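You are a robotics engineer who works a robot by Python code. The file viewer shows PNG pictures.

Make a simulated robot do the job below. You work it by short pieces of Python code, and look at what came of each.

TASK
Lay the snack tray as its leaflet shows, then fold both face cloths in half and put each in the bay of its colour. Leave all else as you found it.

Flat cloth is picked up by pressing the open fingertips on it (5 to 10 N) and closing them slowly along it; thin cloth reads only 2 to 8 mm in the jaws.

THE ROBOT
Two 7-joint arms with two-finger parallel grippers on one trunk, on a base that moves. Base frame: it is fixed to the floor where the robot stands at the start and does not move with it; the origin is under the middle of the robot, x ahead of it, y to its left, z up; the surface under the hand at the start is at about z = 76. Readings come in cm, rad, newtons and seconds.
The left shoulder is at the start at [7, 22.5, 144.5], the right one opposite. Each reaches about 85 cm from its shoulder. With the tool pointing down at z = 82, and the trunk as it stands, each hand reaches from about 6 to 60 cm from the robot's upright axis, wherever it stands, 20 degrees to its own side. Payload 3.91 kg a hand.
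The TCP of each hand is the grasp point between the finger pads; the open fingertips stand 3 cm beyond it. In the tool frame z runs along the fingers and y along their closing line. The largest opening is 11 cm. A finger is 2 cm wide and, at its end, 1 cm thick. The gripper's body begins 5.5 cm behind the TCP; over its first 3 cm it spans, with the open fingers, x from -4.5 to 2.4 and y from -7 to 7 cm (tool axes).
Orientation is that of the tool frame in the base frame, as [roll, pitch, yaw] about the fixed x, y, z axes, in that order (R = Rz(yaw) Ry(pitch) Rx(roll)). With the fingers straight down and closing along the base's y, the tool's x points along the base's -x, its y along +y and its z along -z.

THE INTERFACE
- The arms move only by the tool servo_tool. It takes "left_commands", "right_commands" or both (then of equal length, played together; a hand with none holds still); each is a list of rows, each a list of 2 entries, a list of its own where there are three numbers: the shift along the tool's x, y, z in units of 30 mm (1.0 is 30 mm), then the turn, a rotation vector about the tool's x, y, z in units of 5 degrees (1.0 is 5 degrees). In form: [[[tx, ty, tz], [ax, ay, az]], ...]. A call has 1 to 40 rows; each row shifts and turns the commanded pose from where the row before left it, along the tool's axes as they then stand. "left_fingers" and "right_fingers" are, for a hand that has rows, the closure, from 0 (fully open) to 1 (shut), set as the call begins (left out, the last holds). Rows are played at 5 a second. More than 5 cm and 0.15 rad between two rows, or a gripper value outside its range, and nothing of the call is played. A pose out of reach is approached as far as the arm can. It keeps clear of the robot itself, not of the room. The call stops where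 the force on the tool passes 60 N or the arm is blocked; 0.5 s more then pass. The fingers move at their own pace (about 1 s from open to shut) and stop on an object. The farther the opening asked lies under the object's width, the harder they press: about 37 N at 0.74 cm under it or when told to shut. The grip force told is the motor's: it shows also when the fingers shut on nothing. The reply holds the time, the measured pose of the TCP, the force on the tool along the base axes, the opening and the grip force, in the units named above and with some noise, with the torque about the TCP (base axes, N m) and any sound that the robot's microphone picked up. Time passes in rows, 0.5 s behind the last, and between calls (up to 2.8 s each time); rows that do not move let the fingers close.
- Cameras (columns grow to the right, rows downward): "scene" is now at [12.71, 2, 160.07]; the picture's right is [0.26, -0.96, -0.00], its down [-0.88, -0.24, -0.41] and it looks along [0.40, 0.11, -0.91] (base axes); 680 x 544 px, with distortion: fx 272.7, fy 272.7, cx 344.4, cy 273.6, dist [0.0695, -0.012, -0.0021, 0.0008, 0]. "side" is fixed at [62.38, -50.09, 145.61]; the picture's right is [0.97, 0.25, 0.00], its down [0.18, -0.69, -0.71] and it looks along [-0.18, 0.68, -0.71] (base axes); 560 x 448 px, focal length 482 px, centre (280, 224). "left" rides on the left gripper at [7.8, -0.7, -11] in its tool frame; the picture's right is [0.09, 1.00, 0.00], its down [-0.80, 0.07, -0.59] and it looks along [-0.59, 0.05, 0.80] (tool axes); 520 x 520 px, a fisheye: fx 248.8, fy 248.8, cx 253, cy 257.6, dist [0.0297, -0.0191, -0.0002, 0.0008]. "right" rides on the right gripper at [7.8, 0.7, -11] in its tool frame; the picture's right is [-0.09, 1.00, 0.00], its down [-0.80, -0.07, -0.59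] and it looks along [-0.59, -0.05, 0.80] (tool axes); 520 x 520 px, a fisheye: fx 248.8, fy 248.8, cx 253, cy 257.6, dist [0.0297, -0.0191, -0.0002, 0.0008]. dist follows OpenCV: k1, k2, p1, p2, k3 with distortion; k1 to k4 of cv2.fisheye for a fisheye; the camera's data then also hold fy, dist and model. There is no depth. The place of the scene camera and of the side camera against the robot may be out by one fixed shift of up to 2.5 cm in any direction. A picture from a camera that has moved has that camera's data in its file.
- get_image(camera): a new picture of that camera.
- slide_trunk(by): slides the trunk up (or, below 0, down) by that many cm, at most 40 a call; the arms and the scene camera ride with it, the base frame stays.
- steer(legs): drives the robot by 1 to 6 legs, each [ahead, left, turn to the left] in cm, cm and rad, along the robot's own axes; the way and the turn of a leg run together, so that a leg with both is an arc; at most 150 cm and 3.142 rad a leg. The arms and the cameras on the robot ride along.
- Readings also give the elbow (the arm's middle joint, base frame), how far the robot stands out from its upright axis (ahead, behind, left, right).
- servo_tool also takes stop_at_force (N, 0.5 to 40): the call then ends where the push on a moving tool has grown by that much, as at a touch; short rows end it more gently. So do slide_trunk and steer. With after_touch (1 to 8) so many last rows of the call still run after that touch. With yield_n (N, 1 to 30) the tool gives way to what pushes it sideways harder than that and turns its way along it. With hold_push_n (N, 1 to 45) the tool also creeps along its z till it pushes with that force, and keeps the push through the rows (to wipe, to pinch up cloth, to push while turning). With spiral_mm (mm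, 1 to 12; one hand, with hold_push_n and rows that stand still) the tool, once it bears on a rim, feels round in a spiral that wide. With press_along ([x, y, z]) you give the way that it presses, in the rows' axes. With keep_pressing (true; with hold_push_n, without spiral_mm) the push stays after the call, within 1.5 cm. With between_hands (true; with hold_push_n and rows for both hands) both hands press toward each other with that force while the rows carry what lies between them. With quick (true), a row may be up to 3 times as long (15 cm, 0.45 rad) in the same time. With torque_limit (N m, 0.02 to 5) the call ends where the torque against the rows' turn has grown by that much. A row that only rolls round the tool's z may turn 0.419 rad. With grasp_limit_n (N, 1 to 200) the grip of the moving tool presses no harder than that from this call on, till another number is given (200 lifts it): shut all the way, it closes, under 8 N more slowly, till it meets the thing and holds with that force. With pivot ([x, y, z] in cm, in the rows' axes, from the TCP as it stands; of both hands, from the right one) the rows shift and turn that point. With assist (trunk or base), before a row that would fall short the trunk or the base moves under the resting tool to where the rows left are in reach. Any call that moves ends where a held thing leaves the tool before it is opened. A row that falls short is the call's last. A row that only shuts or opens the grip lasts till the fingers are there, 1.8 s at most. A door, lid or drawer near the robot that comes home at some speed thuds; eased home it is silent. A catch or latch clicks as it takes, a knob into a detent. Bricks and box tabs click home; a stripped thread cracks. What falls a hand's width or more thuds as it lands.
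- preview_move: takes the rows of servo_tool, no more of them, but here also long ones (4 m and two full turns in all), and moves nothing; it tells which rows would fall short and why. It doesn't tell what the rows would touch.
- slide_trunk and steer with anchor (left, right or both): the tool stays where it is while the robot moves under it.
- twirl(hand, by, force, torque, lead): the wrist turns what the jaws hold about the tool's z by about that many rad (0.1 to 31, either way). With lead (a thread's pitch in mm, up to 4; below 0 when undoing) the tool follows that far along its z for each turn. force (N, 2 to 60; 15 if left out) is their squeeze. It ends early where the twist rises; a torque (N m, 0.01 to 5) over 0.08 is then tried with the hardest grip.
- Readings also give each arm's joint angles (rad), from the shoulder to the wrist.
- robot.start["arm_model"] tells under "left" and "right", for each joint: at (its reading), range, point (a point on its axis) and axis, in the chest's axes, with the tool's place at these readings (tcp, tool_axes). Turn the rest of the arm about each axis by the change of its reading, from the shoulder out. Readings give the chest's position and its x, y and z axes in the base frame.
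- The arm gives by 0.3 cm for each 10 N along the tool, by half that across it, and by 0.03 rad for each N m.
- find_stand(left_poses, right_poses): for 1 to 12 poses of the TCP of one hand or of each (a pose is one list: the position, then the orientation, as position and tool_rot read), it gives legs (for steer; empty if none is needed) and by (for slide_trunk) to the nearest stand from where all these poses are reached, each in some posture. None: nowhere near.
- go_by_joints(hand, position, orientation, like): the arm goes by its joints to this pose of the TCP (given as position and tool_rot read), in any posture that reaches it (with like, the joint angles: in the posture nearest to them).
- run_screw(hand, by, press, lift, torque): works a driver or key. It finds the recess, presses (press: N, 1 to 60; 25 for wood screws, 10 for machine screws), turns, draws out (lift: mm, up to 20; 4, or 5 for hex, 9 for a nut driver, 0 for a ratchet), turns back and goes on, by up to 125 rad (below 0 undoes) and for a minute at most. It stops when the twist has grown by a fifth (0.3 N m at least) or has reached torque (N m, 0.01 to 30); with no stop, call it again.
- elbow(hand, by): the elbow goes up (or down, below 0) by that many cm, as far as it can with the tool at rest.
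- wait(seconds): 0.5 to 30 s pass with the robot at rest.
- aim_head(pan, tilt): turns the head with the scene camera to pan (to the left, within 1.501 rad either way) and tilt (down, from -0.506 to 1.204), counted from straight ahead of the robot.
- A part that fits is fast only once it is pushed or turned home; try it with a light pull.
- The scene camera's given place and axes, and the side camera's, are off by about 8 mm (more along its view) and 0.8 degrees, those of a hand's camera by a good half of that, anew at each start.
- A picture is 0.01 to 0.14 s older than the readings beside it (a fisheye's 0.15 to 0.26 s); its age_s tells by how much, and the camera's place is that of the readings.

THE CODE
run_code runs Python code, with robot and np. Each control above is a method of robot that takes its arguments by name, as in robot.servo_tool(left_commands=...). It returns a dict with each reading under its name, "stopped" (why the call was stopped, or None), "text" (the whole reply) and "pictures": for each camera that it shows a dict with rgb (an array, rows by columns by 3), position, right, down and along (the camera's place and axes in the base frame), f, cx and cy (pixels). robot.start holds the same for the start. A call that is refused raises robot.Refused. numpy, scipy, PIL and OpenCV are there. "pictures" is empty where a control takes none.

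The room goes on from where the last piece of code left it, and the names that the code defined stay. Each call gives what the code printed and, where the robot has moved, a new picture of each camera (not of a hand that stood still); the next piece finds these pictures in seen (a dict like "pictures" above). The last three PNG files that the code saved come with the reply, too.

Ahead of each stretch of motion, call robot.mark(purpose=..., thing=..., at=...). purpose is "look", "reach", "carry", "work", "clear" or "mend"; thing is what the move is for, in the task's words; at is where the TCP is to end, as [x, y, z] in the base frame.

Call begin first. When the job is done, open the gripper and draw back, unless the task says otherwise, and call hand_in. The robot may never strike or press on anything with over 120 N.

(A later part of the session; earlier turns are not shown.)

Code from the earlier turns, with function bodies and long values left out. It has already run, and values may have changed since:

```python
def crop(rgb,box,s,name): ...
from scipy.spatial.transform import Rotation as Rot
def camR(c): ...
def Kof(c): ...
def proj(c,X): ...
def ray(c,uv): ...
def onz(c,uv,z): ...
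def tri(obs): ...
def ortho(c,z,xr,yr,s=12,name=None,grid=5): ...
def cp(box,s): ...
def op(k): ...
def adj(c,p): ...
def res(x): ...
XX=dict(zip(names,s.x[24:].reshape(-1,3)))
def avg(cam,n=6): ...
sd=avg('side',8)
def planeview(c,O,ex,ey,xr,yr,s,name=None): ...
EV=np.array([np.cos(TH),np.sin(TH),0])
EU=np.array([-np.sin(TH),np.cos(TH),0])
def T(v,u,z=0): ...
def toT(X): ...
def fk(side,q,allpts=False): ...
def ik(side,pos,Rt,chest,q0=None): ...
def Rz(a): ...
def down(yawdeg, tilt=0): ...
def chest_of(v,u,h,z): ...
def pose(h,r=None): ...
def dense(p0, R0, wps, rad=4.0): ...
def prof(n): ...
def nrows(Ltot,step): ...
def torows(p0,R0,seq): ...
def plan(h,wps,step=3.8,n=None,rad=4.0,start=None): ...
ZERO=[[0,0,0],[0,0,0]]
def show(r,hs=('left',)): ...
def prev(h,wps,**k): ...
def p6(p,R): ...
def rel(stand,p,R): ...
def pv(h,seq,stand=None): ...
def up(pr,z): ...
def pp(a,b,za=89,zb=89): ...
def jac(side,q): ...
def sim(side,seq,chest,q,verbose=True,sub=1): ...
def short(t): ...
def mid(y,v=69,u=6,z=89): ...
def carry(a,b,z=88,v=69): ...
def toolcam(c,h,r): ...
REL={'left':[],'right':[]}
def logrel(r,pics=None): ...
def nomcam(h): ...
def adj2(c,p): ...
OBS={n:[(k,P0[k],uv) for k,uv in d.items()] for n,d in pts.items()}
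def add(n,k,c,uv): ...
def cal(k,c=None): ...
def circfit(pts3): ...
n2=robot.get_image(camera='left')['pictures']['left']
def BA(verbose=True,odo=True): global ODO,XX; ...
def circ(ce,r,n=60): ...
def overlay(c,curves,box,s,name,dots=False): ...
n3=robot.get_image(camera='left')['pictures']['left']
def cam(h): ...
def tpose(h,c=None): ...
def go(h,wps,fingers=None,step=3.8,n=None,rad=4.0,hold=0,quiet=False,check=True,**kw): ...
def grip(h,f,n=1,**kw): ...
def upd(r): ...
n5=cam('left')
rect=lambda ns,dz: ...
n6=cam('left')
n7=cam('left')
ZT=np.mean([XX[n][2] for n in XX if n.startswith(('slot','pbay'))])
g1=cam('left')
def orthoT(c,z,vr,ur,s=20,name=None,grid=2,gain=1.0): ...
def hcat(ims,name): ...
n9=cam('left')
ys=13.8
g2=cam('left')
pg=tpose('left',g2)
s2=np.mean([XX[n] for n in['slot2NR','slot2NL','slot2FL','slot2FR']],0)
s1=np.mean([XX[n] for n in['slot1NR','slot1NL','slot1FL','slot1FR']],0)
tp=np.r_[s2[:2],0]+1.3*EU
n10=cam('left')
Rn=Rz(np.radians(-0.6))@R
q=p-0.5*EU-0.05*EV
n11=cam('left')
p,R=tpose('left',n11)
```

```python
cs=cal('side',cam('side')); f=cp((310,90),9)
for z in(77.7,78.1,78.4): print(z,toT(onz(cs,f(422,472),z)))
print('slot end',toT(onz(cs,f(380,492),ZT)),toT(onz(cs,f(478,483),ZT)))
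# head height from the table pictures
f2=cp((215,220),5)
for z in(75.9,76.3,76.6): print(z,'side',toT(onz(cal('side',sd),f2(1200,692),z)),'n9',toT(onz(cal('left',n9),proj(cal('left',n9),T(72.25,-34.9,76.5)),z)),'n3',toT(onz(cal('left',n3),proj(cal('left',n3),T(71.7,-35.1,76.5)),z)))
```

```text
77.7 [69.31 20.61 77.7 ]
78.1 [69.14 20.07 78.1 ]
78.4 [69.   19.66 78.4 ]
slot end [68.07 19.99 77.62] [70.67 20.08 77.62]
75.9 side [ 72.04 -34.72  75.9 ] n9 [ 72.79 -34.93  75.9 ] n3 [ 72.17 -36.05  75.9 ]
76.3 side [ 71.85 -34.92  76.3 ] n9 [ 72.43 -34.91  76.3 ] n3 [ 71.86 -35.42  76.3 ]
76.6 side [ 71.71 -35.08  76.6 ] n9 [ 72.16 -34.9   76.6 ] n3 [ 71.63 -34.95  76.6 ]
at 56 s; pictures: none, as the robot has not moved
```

```python
q=p+0.32*EU+0.07*EV
r=go('left',[(np.r_[q[:2],80.95],R),(np.r_[q[:2],80.2],R)],step=0.25,stop_at_force=3,rad=.1)
n12=cam('left'); p,R=tpose('left',n12); print(toT(p))
hcat([orthoT(cal('left',n12),z,(62,76),(17,36),38,gain=1.5,grid=1) for z in (ZT,)],'a.png')
crop(cam('side')['rgb'],(310,90,420,170),9,'b.png')
```

```text
t 56.9 stopped stopped in row 4 (left hand): the force on the tool changed by as much as was asked; the commanded pose now lies on the row's line, as far along as the tool got
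left T [69.33 27.3  80.95] rpy [-179.9    0.1  110.8] F [0.5, 0.0, -0.8] M [-0.02, 0.03, 0.0] w 1.53 g 17.8 q [-0.232, 0.305, 1.0, 1.229, -1.068, -1.154, -0.904]
["left joints allow a turn about the tool's z of: [3.316, -6.283]", "stopped in row 4 (left hand): the force on the tool changed by as much as was asked; the commanded pose now lies on the row's line, as far along as the tool got"] chest z 138.27
[69.22 27.32 81.18]
at 57 s; pictures: scene, side, a.png, b.png
```

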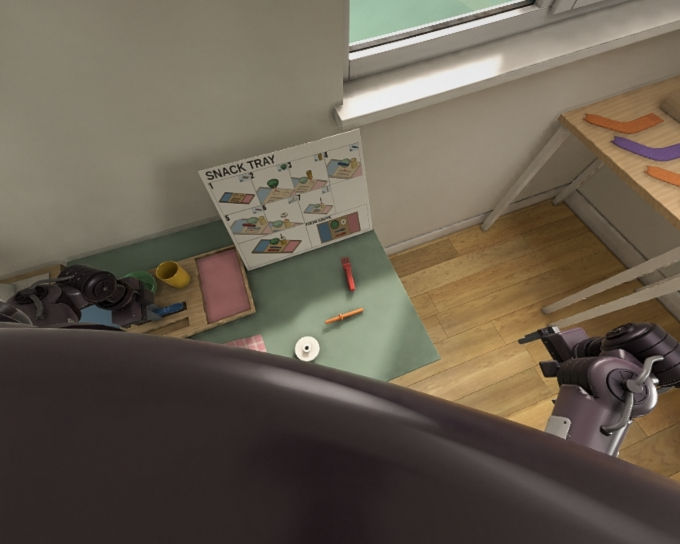

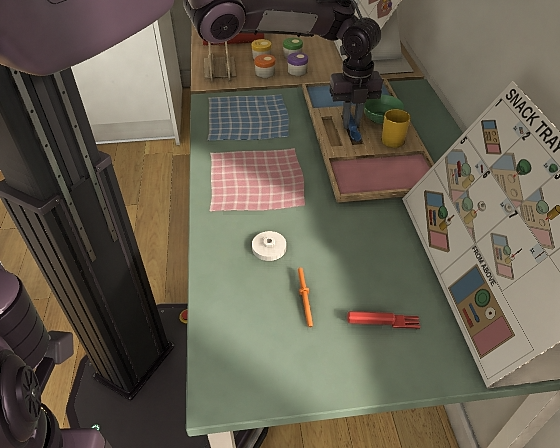

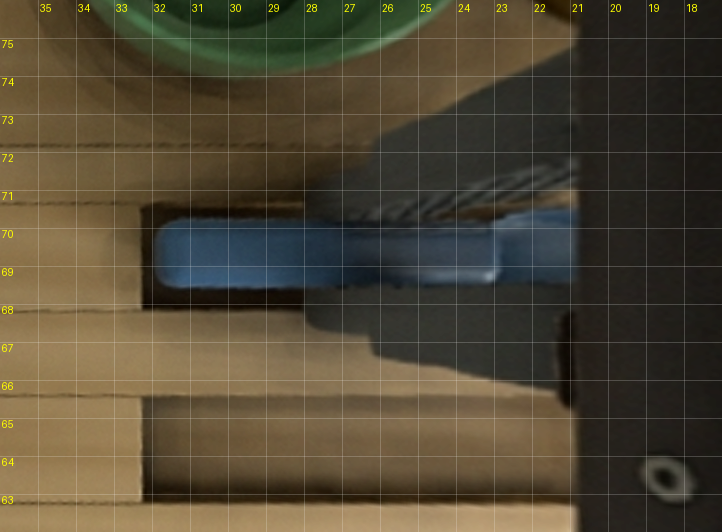

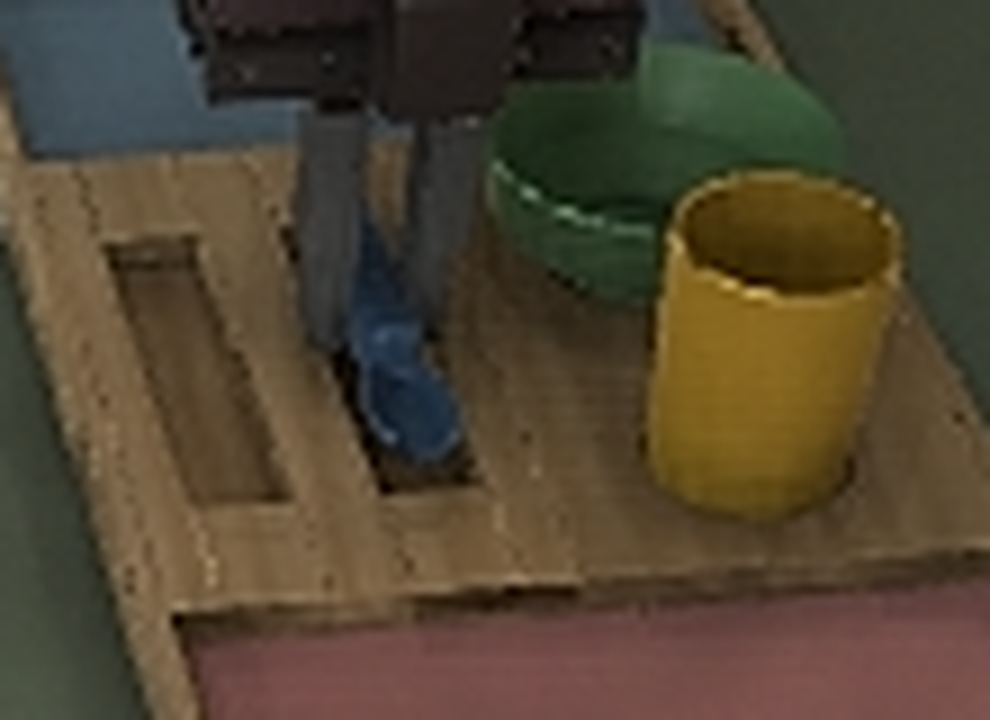

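```python
robot.mark(purpose='clear',thing='spoon',at=[*p[:2],86])
r=grip('left',0.76,n=2)
crop(cam('side')['rgb'],(310,90,420,170),9,'b.png')
hcat([orthoT(cal(k,c),76.7,(55,71),(-33,-21),40,gain=1.3,grid=1) for k,c in[('left',n9),('left',g2),('left',n2)]],'a.png')
```

```text
t 57.9 stopped None
left T [69.34 27.34 80.95] rpy [-179.9    0.1  110.8] F [-0.1, -0.5, -0.7] M [0.0, 0.02, -0.01] w 2.63 g 0.2 q [-0.23, 0.309, 1.0, 1.225, -1.07, -1.154, -0.904]
["left joints allow a turn about the tool's z of: [3.316, -6.283]"] chest z 138.27
at 58 s; pictures: scene, left, side, b.png, a.png
```

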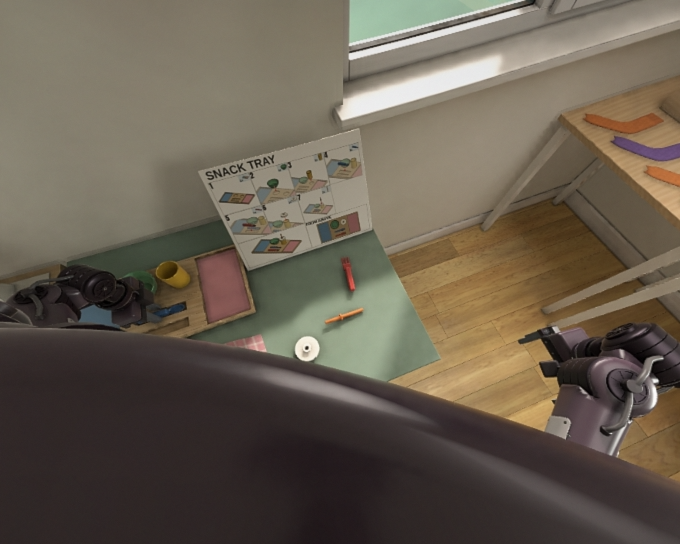

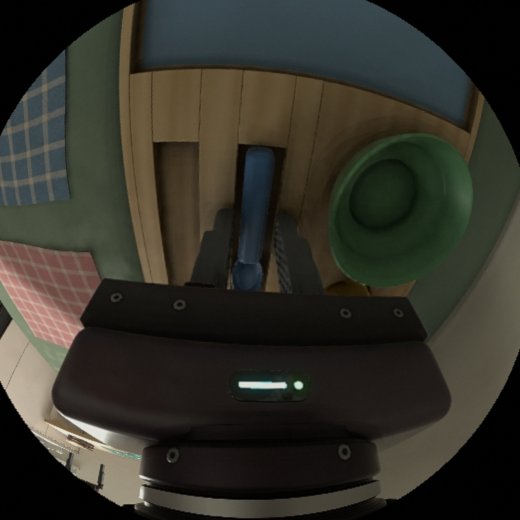

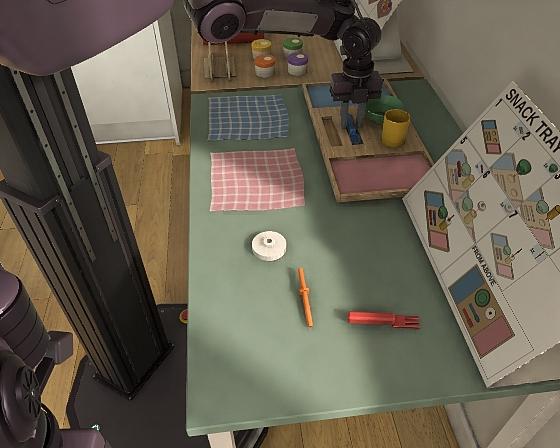

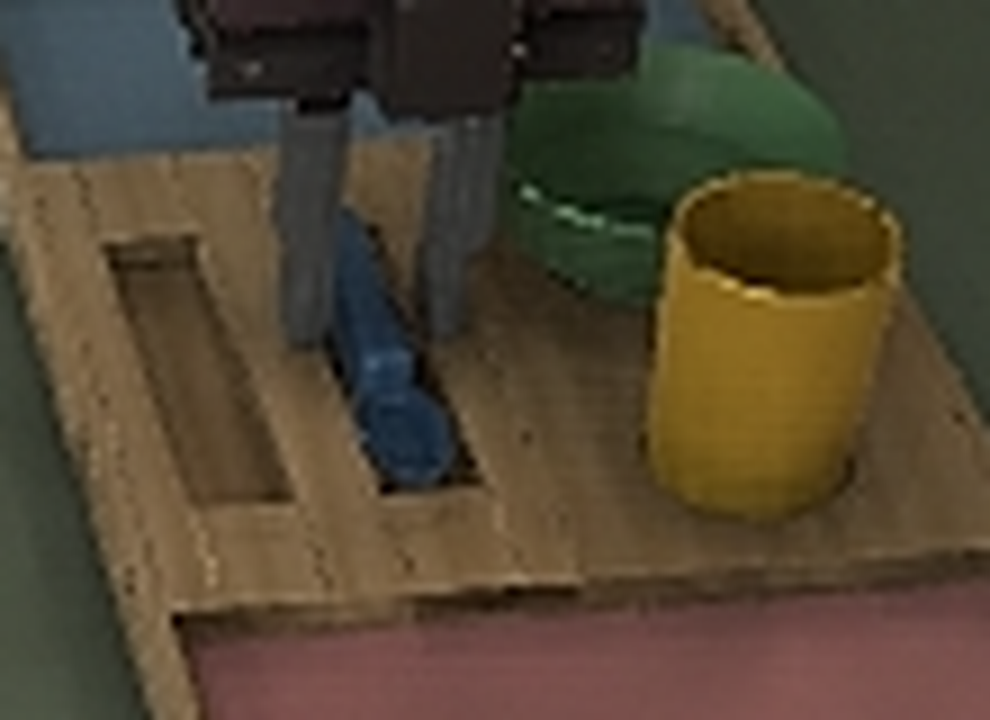

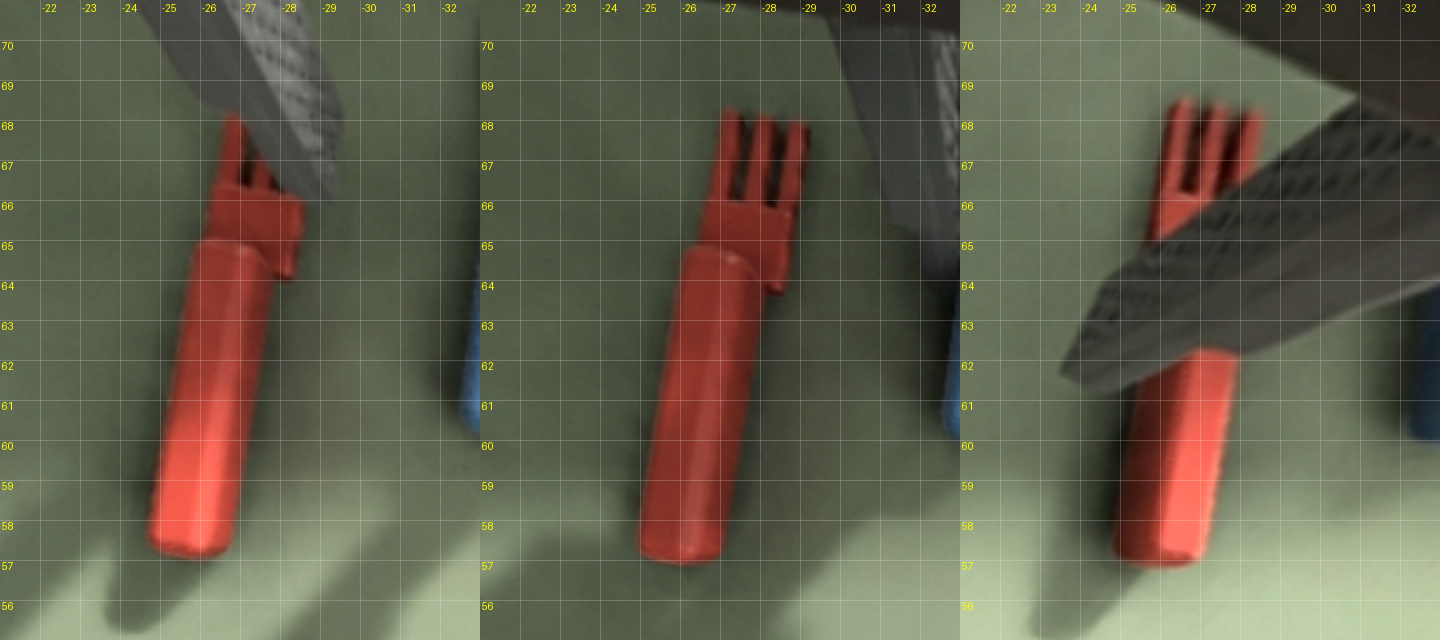

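```python
def mpose(h):
    a,Ra=tpose(h); b,Rb=pose(h); return (a+b)/2,Rot.from_matrix([Ra,Rb]).mean().as_matrix()
def go(h,wps,fingers=None,step=3.8,n=None,rad=4.0,hold=0,quiet=False,check=True,**kw):
    rows=plan(h,wps,step,n,rad,start=mpose(h))+[ZERO]*hold
    if check:
        t=robot.preview_move(**{h+'_commands':rows})['text']
        if 'every row' not in t: raise RuntimeError(t)
    a={h+'_commands':rows}
    if fingers is not None: a[h+'_fingers']=float(fingers)
    r=upd(robot.servo_tool(**a,**kw))
    if not quiet: show(r,(h,))
    return r
fp=T(61.8,-26.55); yf=12.5; p,R=mpose('left')
robot.mark(purpose='reach',thing='fork',at=[*fp[:2],79.6])
r=go('left',[(np.r_[p[:2],85.5],R),(T(64,5,85.5),down(-35)),(fp+[0,0,85],down(yf)),(fp+[0,0,82.3],down(yf))],step=4.2,rad=2.2,hold=1)
n13=cam('left'); print(toT(tpose('left',n13)[0]))
orthoT(cal('left',n13),76.8,(55,71),(-33,-21),55,'a.png',gain=1.3,grid=1)
```

```text
t 62.5 stopped None
left T [ 61.59 -26.68  82.44] rpy [-179.8    0.2 -167.8] F [0.0, 0.1, -0.2] M [-0.01, 0.01, -0.05] w 2.63 g 0.1 q [0.133, -0.051, -0.323, 1.283, 0.04, -1.417, 0.759]
["left joints allow a turn about the tool's z of: [6.283, -1.047]"] chest z 138.16
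[ 61.57 -26.6   82.55]
at 63 s; pictures: scene, left, side, a.png
```

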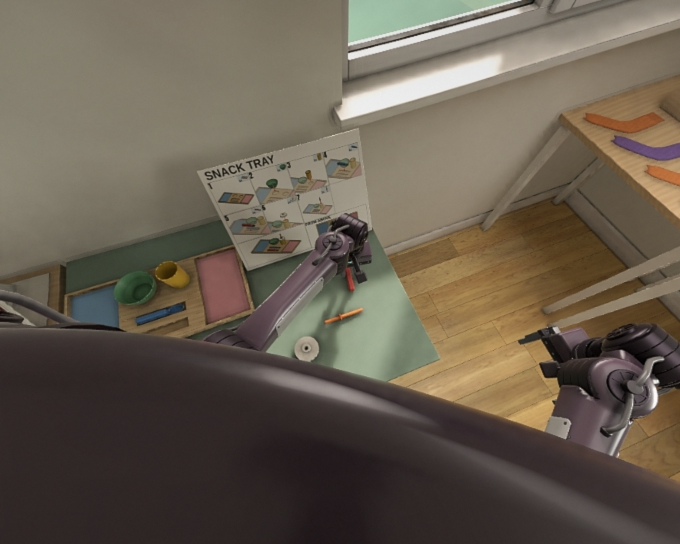

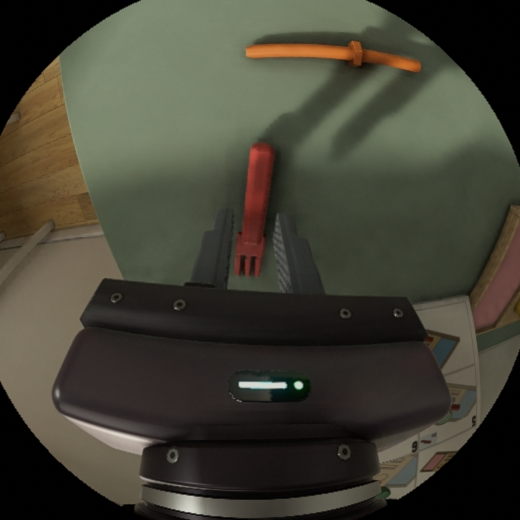

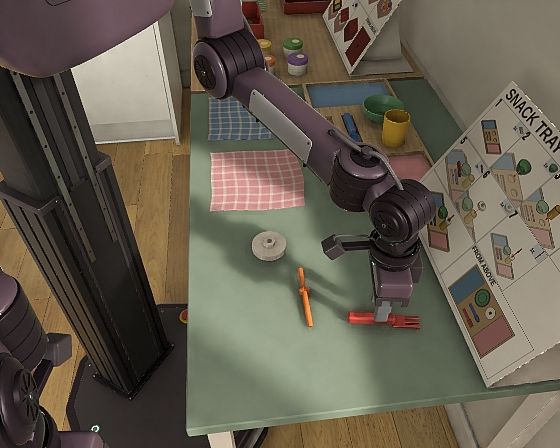

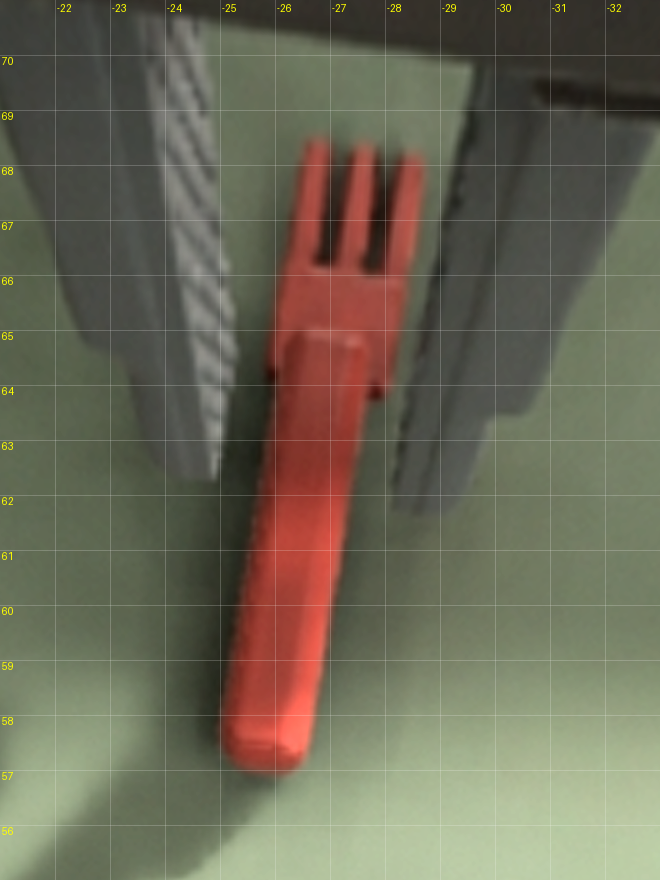

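```python
fp=T(61.8,-26.52); yf=11.9
r=go('left',[(fp+[0,0,79.5],down(yf))],step=1.0,fingers=0.68)
r=grip('left',1,grasp_limit_n=20)
g3=cam('left'); pg=mpose('left'); print(toT(pg[0]))
orthoT(cal('left',g3),76.8,(55,71),(-33,-21),55,'b.png',gain=1.3,grid=1)
assert 1.2<r['left_width']<1.9
tp=np.r_[s1[:2],0]+1.12*EU
robot.mark(purpose='carry',thing='fork',at=[*tp[:2],81])
r=go('left',[(np.r_[pg[0][:2],84.5],down(yf)),(T(63.5,5,85),down(-40)),(tp+[0,0,85],down(-69.3)),(tp+[0,0,82.4],down(-69.3))],step=4.0,rad=2.2,hold=1)
n14=cam('left'); p,R=tpose('left',n14); print(toT(p))
hcat([orthoT(cal('left',n14),z,(59,73),(17,36),38,gain=1.5,grid=1) for z in (ZT,p[2]-2.7)],'a.png')
crop(cam('side')['rgb'],(310,90,420,170),9,'c.png')
```

```text
t 64.1 stopped None
left T [ 61.74 -26.32  79.42] rpy [ 180.     0.1 -168. ] F [-0.4, 0.4, -0.6] M [0.03, -0.01, -0.01] w 3.51 g 0.1 q [0.162, -0.061, -0.312, 1.161, 0.037, -1.33, 0.754]
["left joints allow a turn about the tool's z of: [6.283, -0.698]"] chest z 138.16
t 65.8 stopped None
left T [ 61.71 -26.36  79.46] rpy [ 179.7    0.1 -167.8] F [-0.9, 0.3, -0.8] M [0.04, 0.04, -0.01] w 1.52 g 17.5 q [0.166, -0.061, -0.316, 1.157, 0.04, -1.335, 0.754]
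["left joints allow a turn about the tool's z of: [6.283, -0.698]"] chest z 138.16
[ 61.79 -26.34  79.45]
t 70.6 stopped None
left T [64.56 27.15 82.13] rpy [-179.7    0.2  110.9] F [0.3, 0.4, 0.3] M [-0.01, -0.02, 0.01] w 1.52 g 17.8 q [-0.234, 0.105, 1.182, 1.422, -1.093, -1.279, -1.042]
["left joints allow a turn about the tool's z of: [3.491, -6.283]"] chest z 138.13
[64.6  27.28 82.09]
at 71 s; pictures: scene, left, side, b.png, a.png, c.png
```

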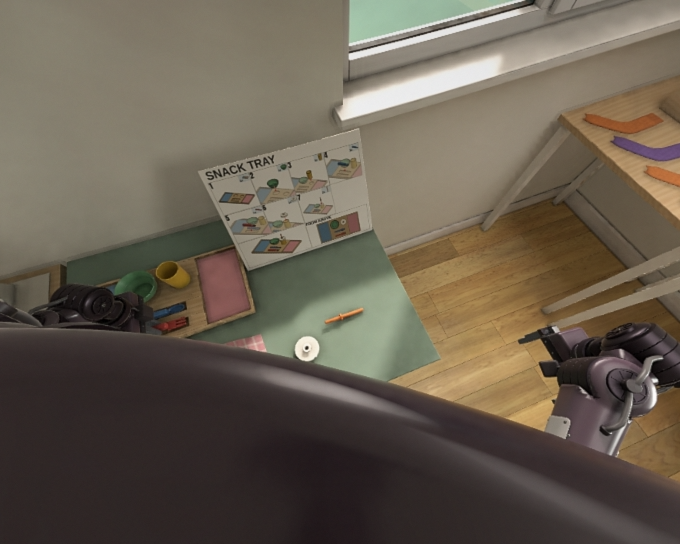

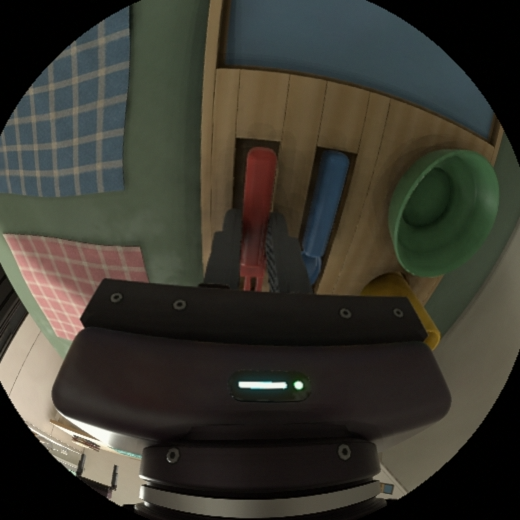

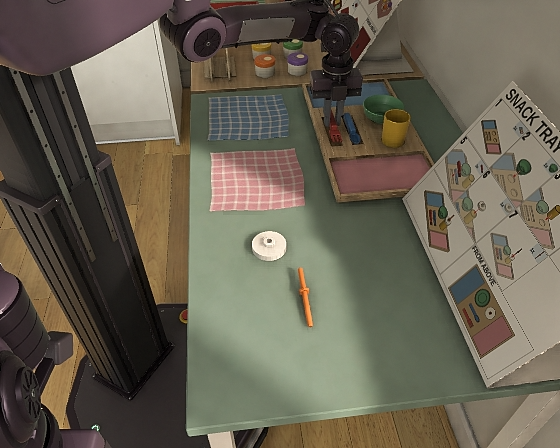

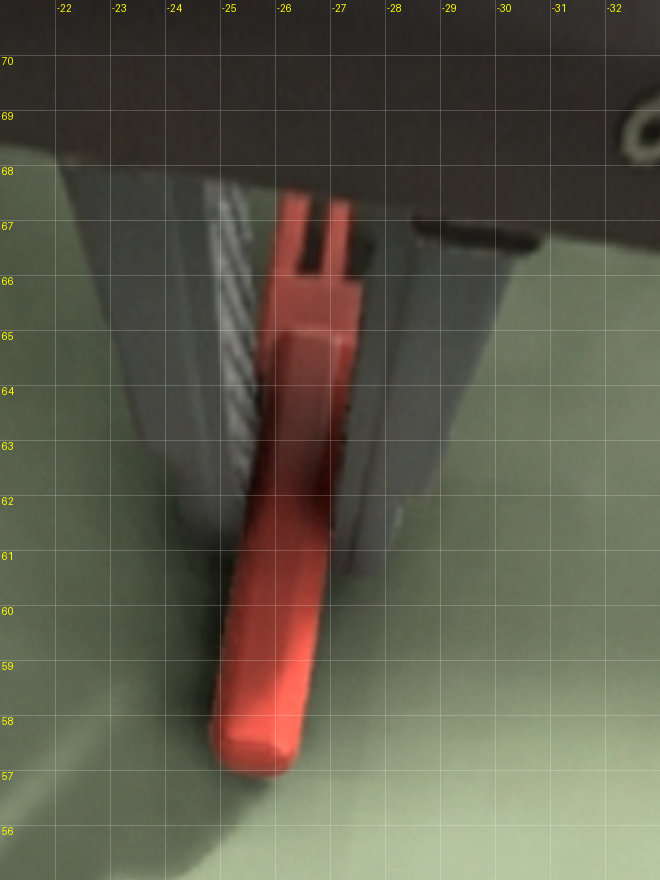

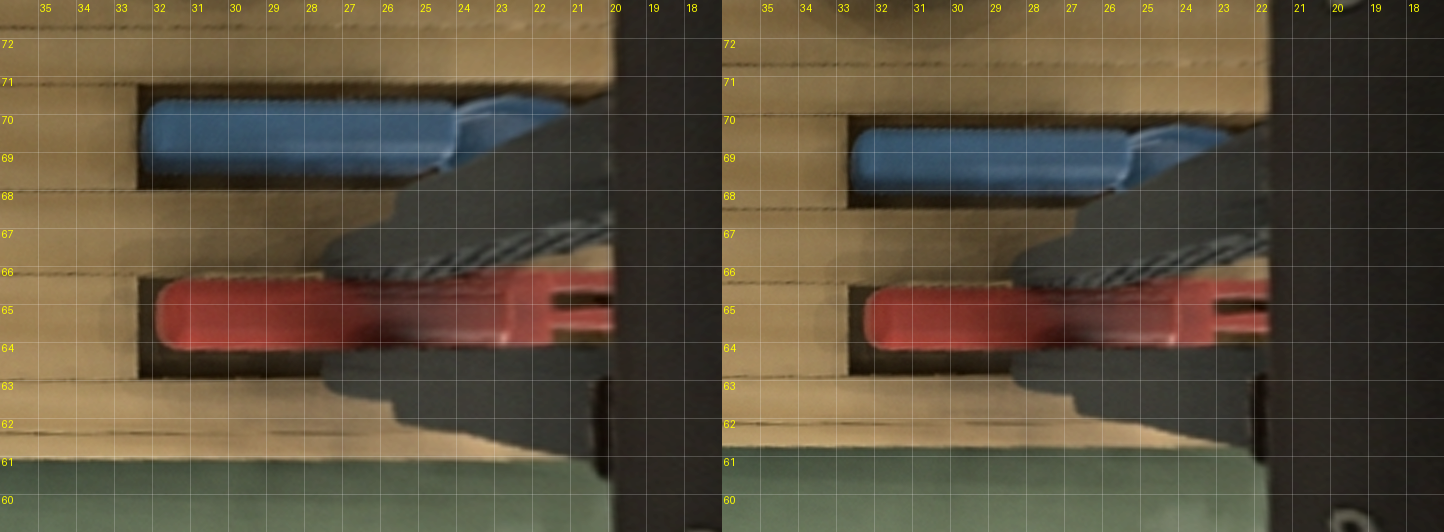

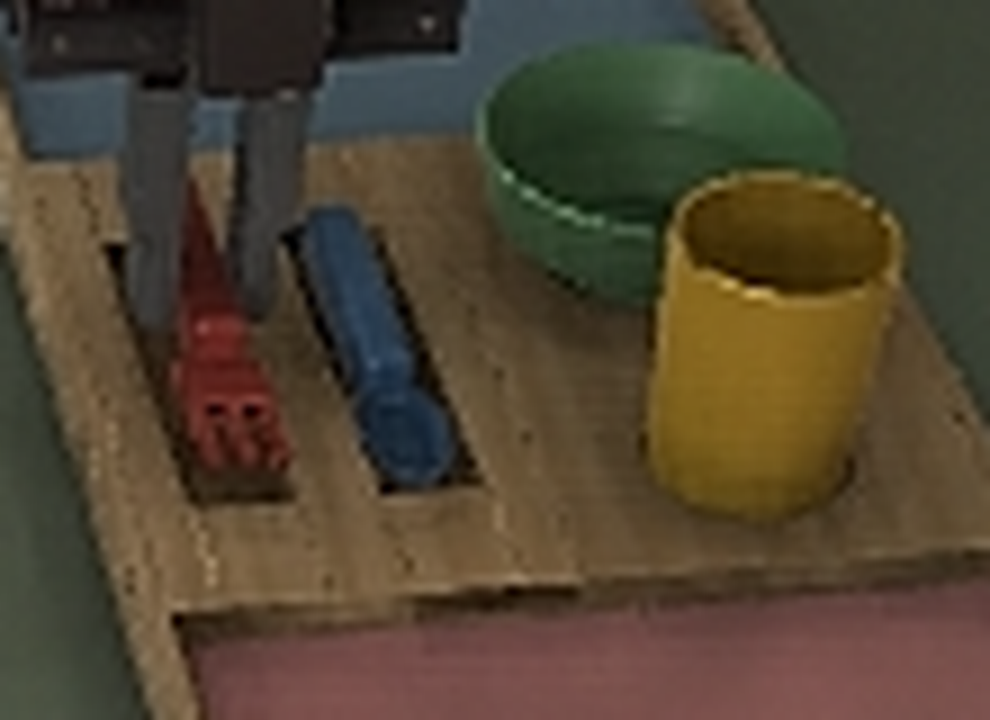

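```python
p,R=mpose('left'); Rn=Rz(np.radians(-0.4))@R; q=p-0.08*EU-0.2*EV
r=go('left',[(np.r_[q[:2],81.7],Rn),(np.r_[q[:2],80.2],Rn)],step=0.3,stop_at_force=3,rad=.2)
n15=cam('left'); p,R=mpose('left'); print(toT(p))
hcat([orthoT(cal('left',n15),z,(59,73),(17,36),38,gain=1.5,grid=1) for z in (ZT,)],'a.png')
crop(cam('side')['rgb'],(310,90,420,170),9,'c.png')
```

```text
t 72.4 stopped stopped in row 7 (left hand): the force on the tool changed by as much as was asked; the commanded pose now lies on the row's line, as far along as the tool got
left T [64.27 27.26 80.98] rpy [-179.7    0.3  110.4] F [-0.1, 0.0, 1.1] M [0.03, 0.02, 0.0] w 1.52 g 17.7 q [-0.264, 0.117, 1.136, 1.398, -1.042, -1.234, -1.061]
["left joints allow a turn about the tool's z of: [3.491, -6.283]", "stopped in row 7 (left hand): the force on the tool changed by as much as was asked; the commanded pose now lies on the row's line, as far along as the tool got"] chest z 138.13
[64.3  27.23 80.98]
at 72 s; pictures: scene, left, side, a.png, c.png
```

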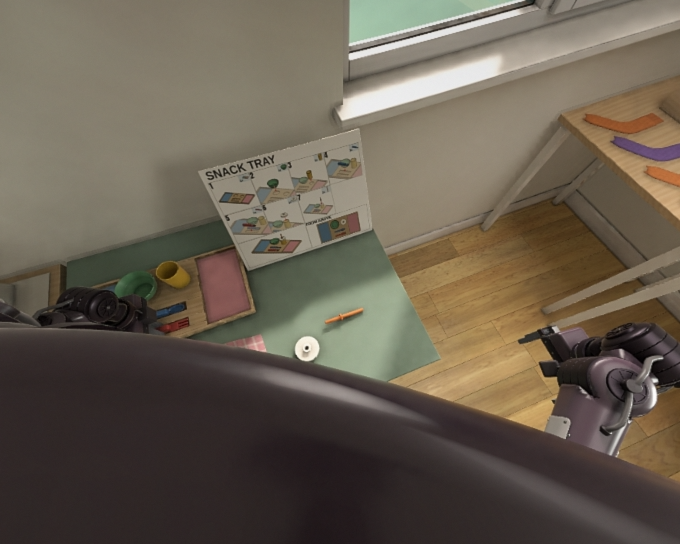

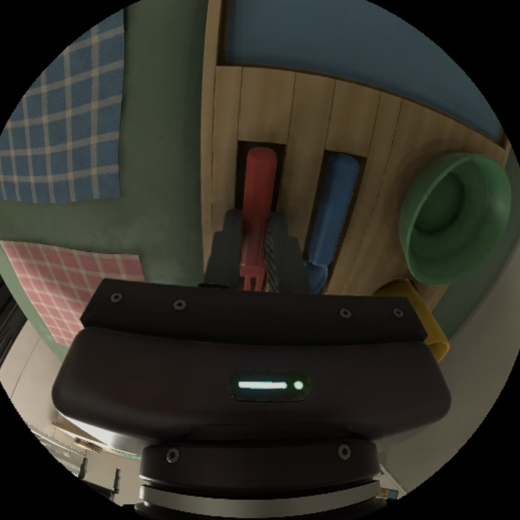

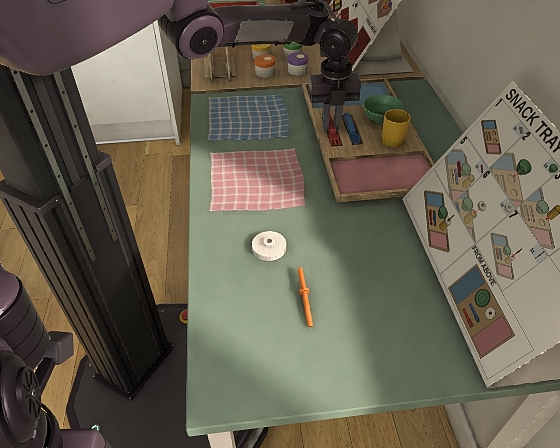

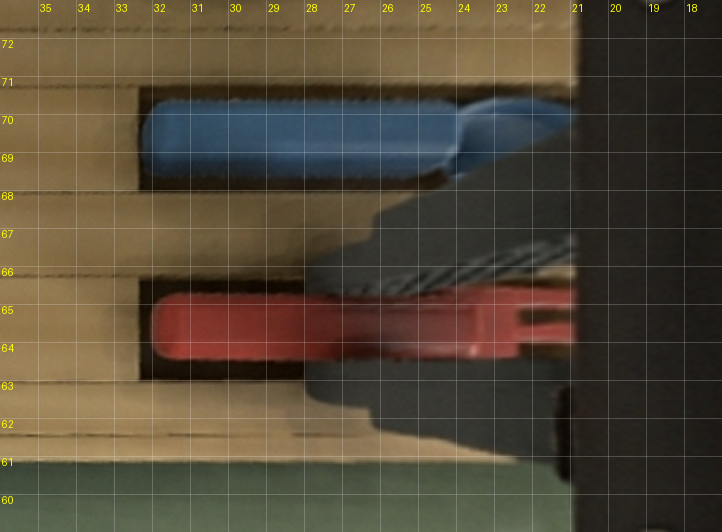

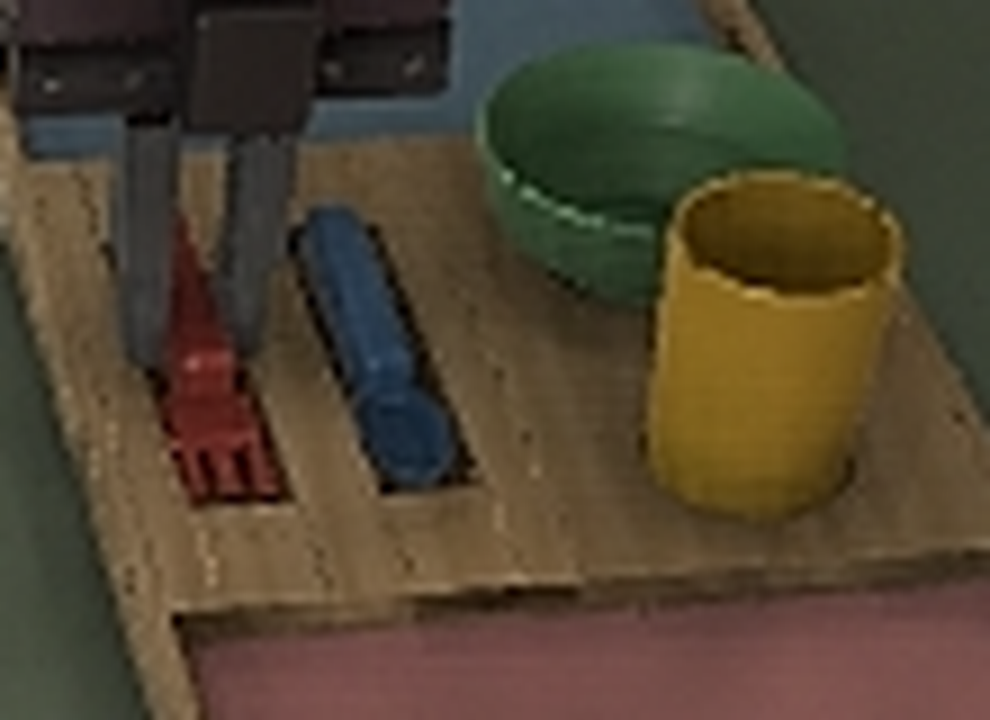

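```python
robot.mark(purpose='clear',thing='fork',at=[*p[:2],85])
r=grip('left',0.76,n=1)
lidc=XX['lidhole'].copy(); p,R=mpose('left')
robot.mark(purpose='reach',thing='lid',at=[*lidc[:2],79.2])
wp=[(np.r_[p[:2],85],R),(T(54,8,85),down(-35)),(np.r_[lidc[:2],84.5],down(-10)),(np.r_[lidc[:2],82.8],down(-10))]
rows=plan('left',wp,4.0,None,2.2,start=(p,R))+[ZERO]
print(len(rows),robot.preview_move(left_commands=rows)['text'])
crop(cam('side')['rgb'],(310,90,420,170),9,'c.png')
hcat([crop(c['rgb'],b_,6,'t.png') for c,b_ in[(n7,(395,65,485,155)),(g1,(425,60,515,160))]],'a.png')
```

```text
t 73.2 stopped None
left T [64.22 27.1  80.98] rpy [-179.6    0.2  110.3] F [-1.1, 0.0, -0.3] M [-0.03, -0.01, 0.04] w 2.61 g 0.0 q [-0.264, 0.115, 1.136, 1.4, -1.044, -1.236, -1.059]
["left joints allow a turn about the tool's z of: [3.491, -6.283]"] chest z 138.13
15 every row is in reach
at 73 s; pictures: scene, left, side, c.png, t.png, a.png
```

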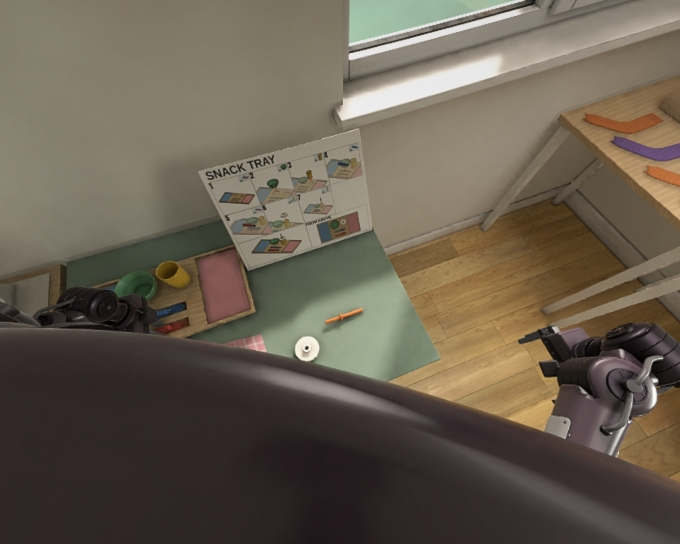

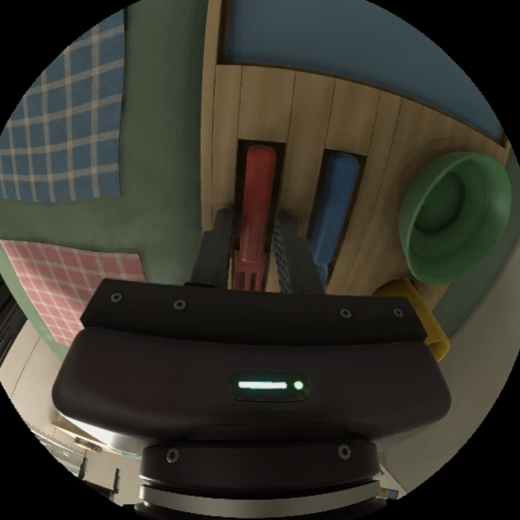

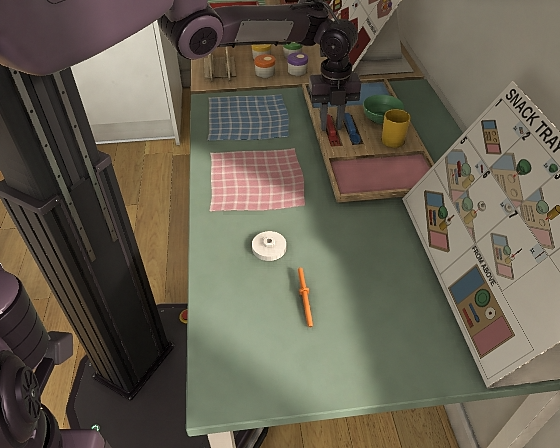

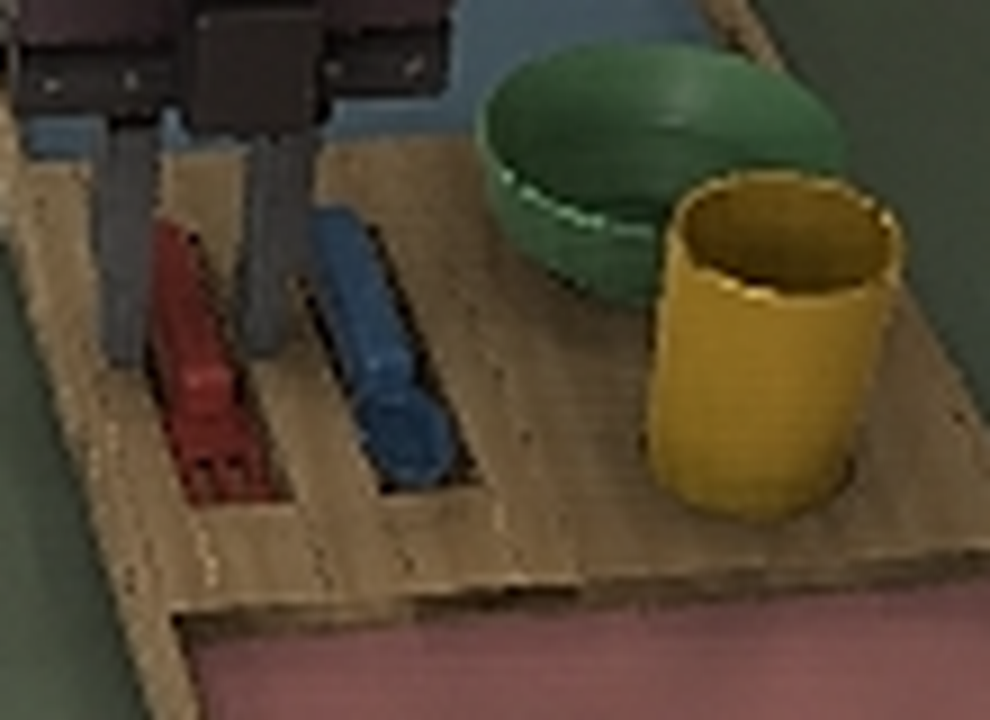

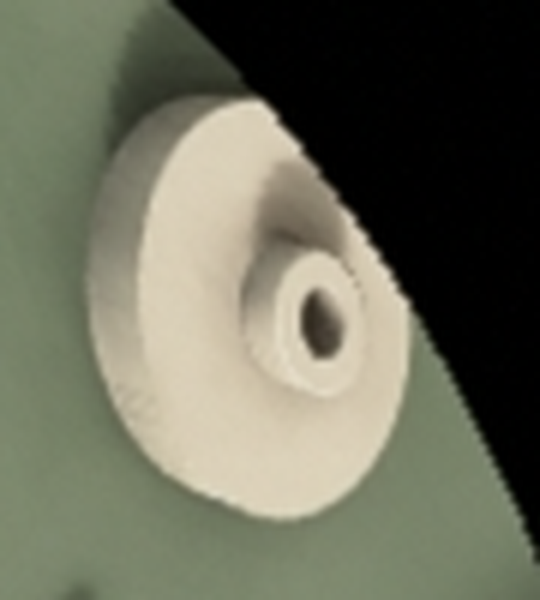

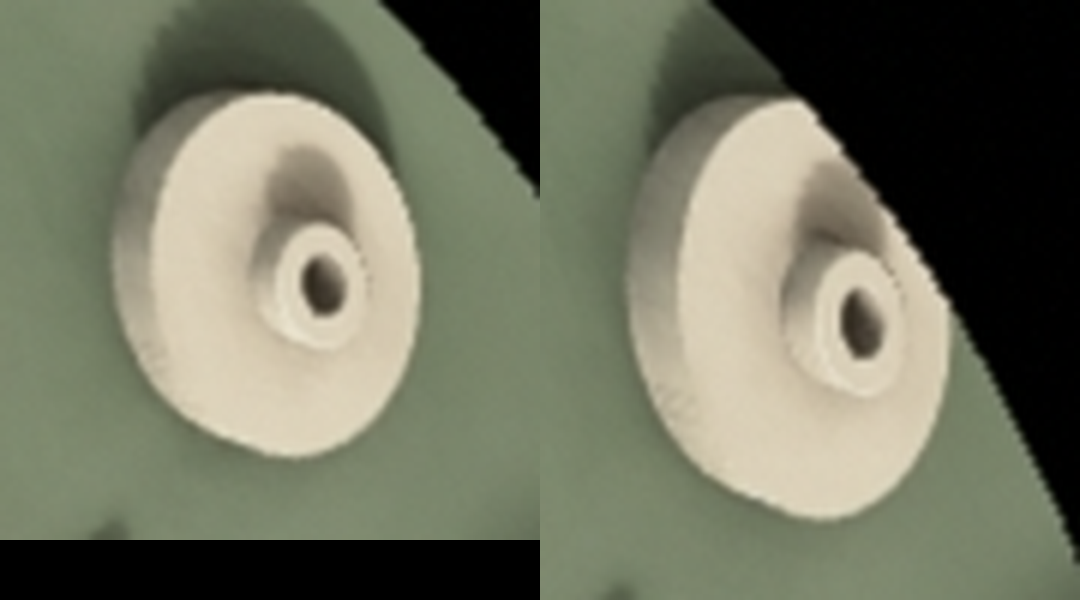

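```python
wp=[(np.r_[p[:2],85],R),(T(54,8,85.5),down(-35)),(np.r_[lidc[:2],84.5],down(-10))]
r=go('left',wp,step=4.0,rad=2.2,hold=1)
n16=cam('left'); print(toT(tpose('left',n16)[0]))
crop(n16['rgb'],(190,120,330,260),8,'a.png')
```

```text
t 78.3 stopped None
left T [45.64 -8.08 84.47] rpy [179.6   0.1 170.3] F [0.0, 0.7, -0.3] M [0.02, 0.03, 0.0] w 2.61 g 0.0 q [-0.569, 0.351, -0.346, 2.007, -0.375, -1.337, 0.935]
["left joints allow a turn about the tool's z of: [5.934, -2.967]"] chest z 138.15
[45.49 -8.08 84.49]
at 78 s; pictures: scene, left, side, a.png
```

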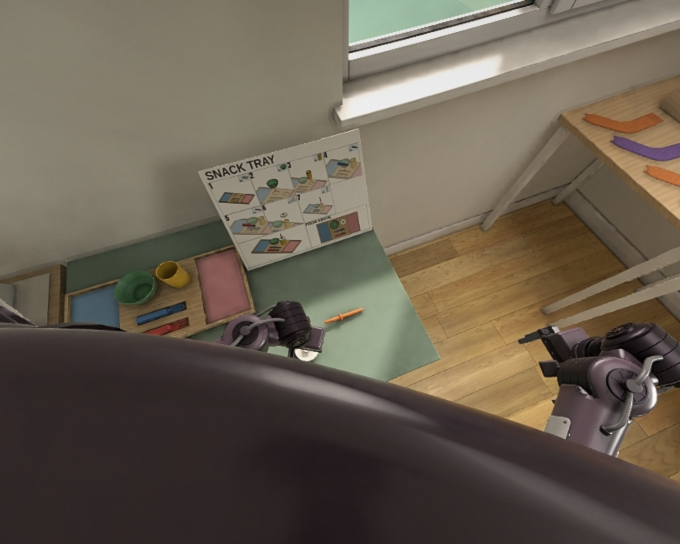

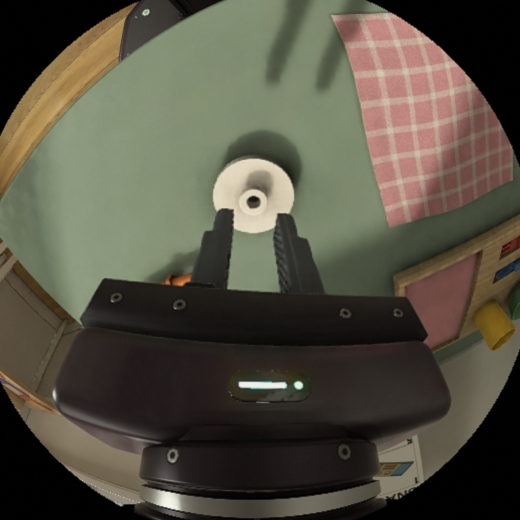

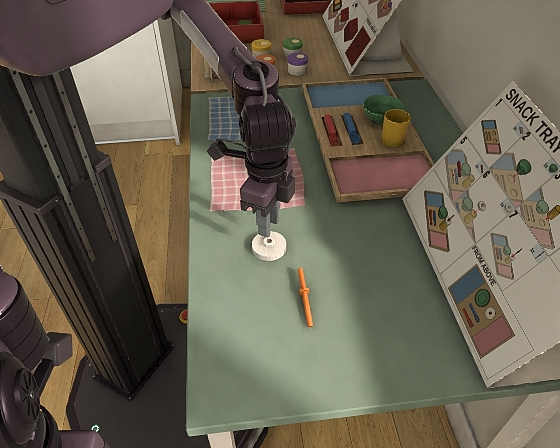

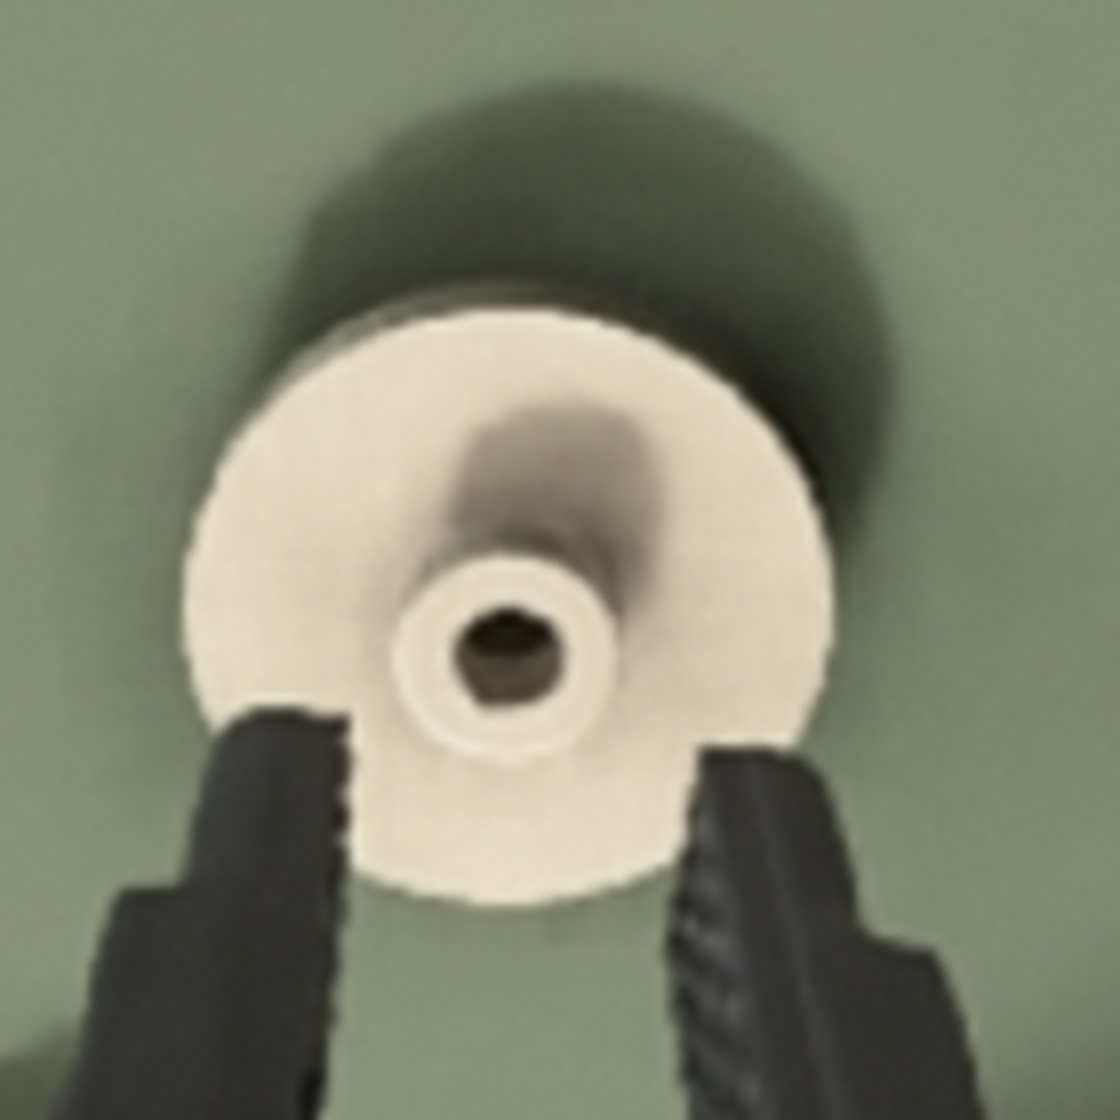

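```python
a=cp((190,120),8); c=cal('left',n16)
lrim=[a(*p) for p in[(182,600),(836,600),(515,307),(510,908),(260,408),(760,398),(205,705),(812,715),(360,872),(670,865)]]
add('lidhole','left',n16,a(508,658)); add('lidhole','left',n7,cp((395,65),6)(323,286)); add('lidhole','left',g1,cp((425,60),6)(322,325))
Xh,e=tri([(cal(k,c_),uv) for k,c_,uv in OBS['lidhole']]); print(toT(Xh),e)
for z in(76.6,76.8,77.0):
    ce,rr,e=circfit([onz(c,uv,z) for uv in lrim]); print(toT(ce),rr,e)
for z in(77.5,77.7,77.9): print(toT(onz(c,a(508,658),z)))
ce,rr,e=circfit([onz(c,uv,76.8) for uv in lrim])
lidc=ce+(mpose('left')[0]-tpose('left',n16)[0])*[1,1,0]
r=go('left',[(np.r_[lidc[:2],79.2],down(-10))],step=1.1,fingers=0.25,stop_at_force=4)
r=grip('left',1,grasp_limit_n=35,n=2)
g4=cam('left'); pg=mpose('left'); print(toT(pg[0]))
crop(g4['rgb'],(170,130,340,300),7,'a.png')
```

```text
[45.73 -8.02 77.63] [array([-0.1,  0. ]), array([0.1, 0.2]), array([-0.5,  0.1]), array([0.4, 0.1]), array([-0.1, -0.6]), array([ 1.9, -0.2]), array([-0.6, -0.1]), array([ 0.4, -0.5])]
[45.77 -8.15 76.6 ] 3.3506970519337607 0.03527254572406418
[45.69 -8.12 76.8 ] 3.3150022828888206 0.034896789469848005
[45.61 -8.08 77.  ] 3.2793075138438077 0.034521033215632047
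[45.73 -8.18 77.5 ]
[45.65 -8.15 77.7 ]
[45.57 -8.11 77.9 ]
t 81.0 stopped None
left T [45.95 -8.18 79.03] rpy [-179.9    0.   169.5] F [-0.2, 0.7, -0.4] M [0.02, 0.03, 0.03] w 8.25 g 0.1 q [-0.482, 0.379, -0.424, 1.815, -0.309, -1.204, 0.922]
["left joints allow a turn about the tool's z of: [5.934, -2.094]"] chest z 138.15
t 82.4 stopped None
left T [45.91 -8.1  79.07] rpy [-180.     0.1  169.5] F [-0.2, 0.8, 1.2] M [0.0, 0.06, -0.02] w 6.33 g 37.5 q [-0.48, 0.384, -0.431, 1.819, -0.302, -1.204, 0.923]
["left joints allow a turn about the tool's z of: [5.934, -2.094]"] chest z 138.15
[45.9  -8.04 79.1 ]
at 82 s; pictures: scene, left, side, a.png
```

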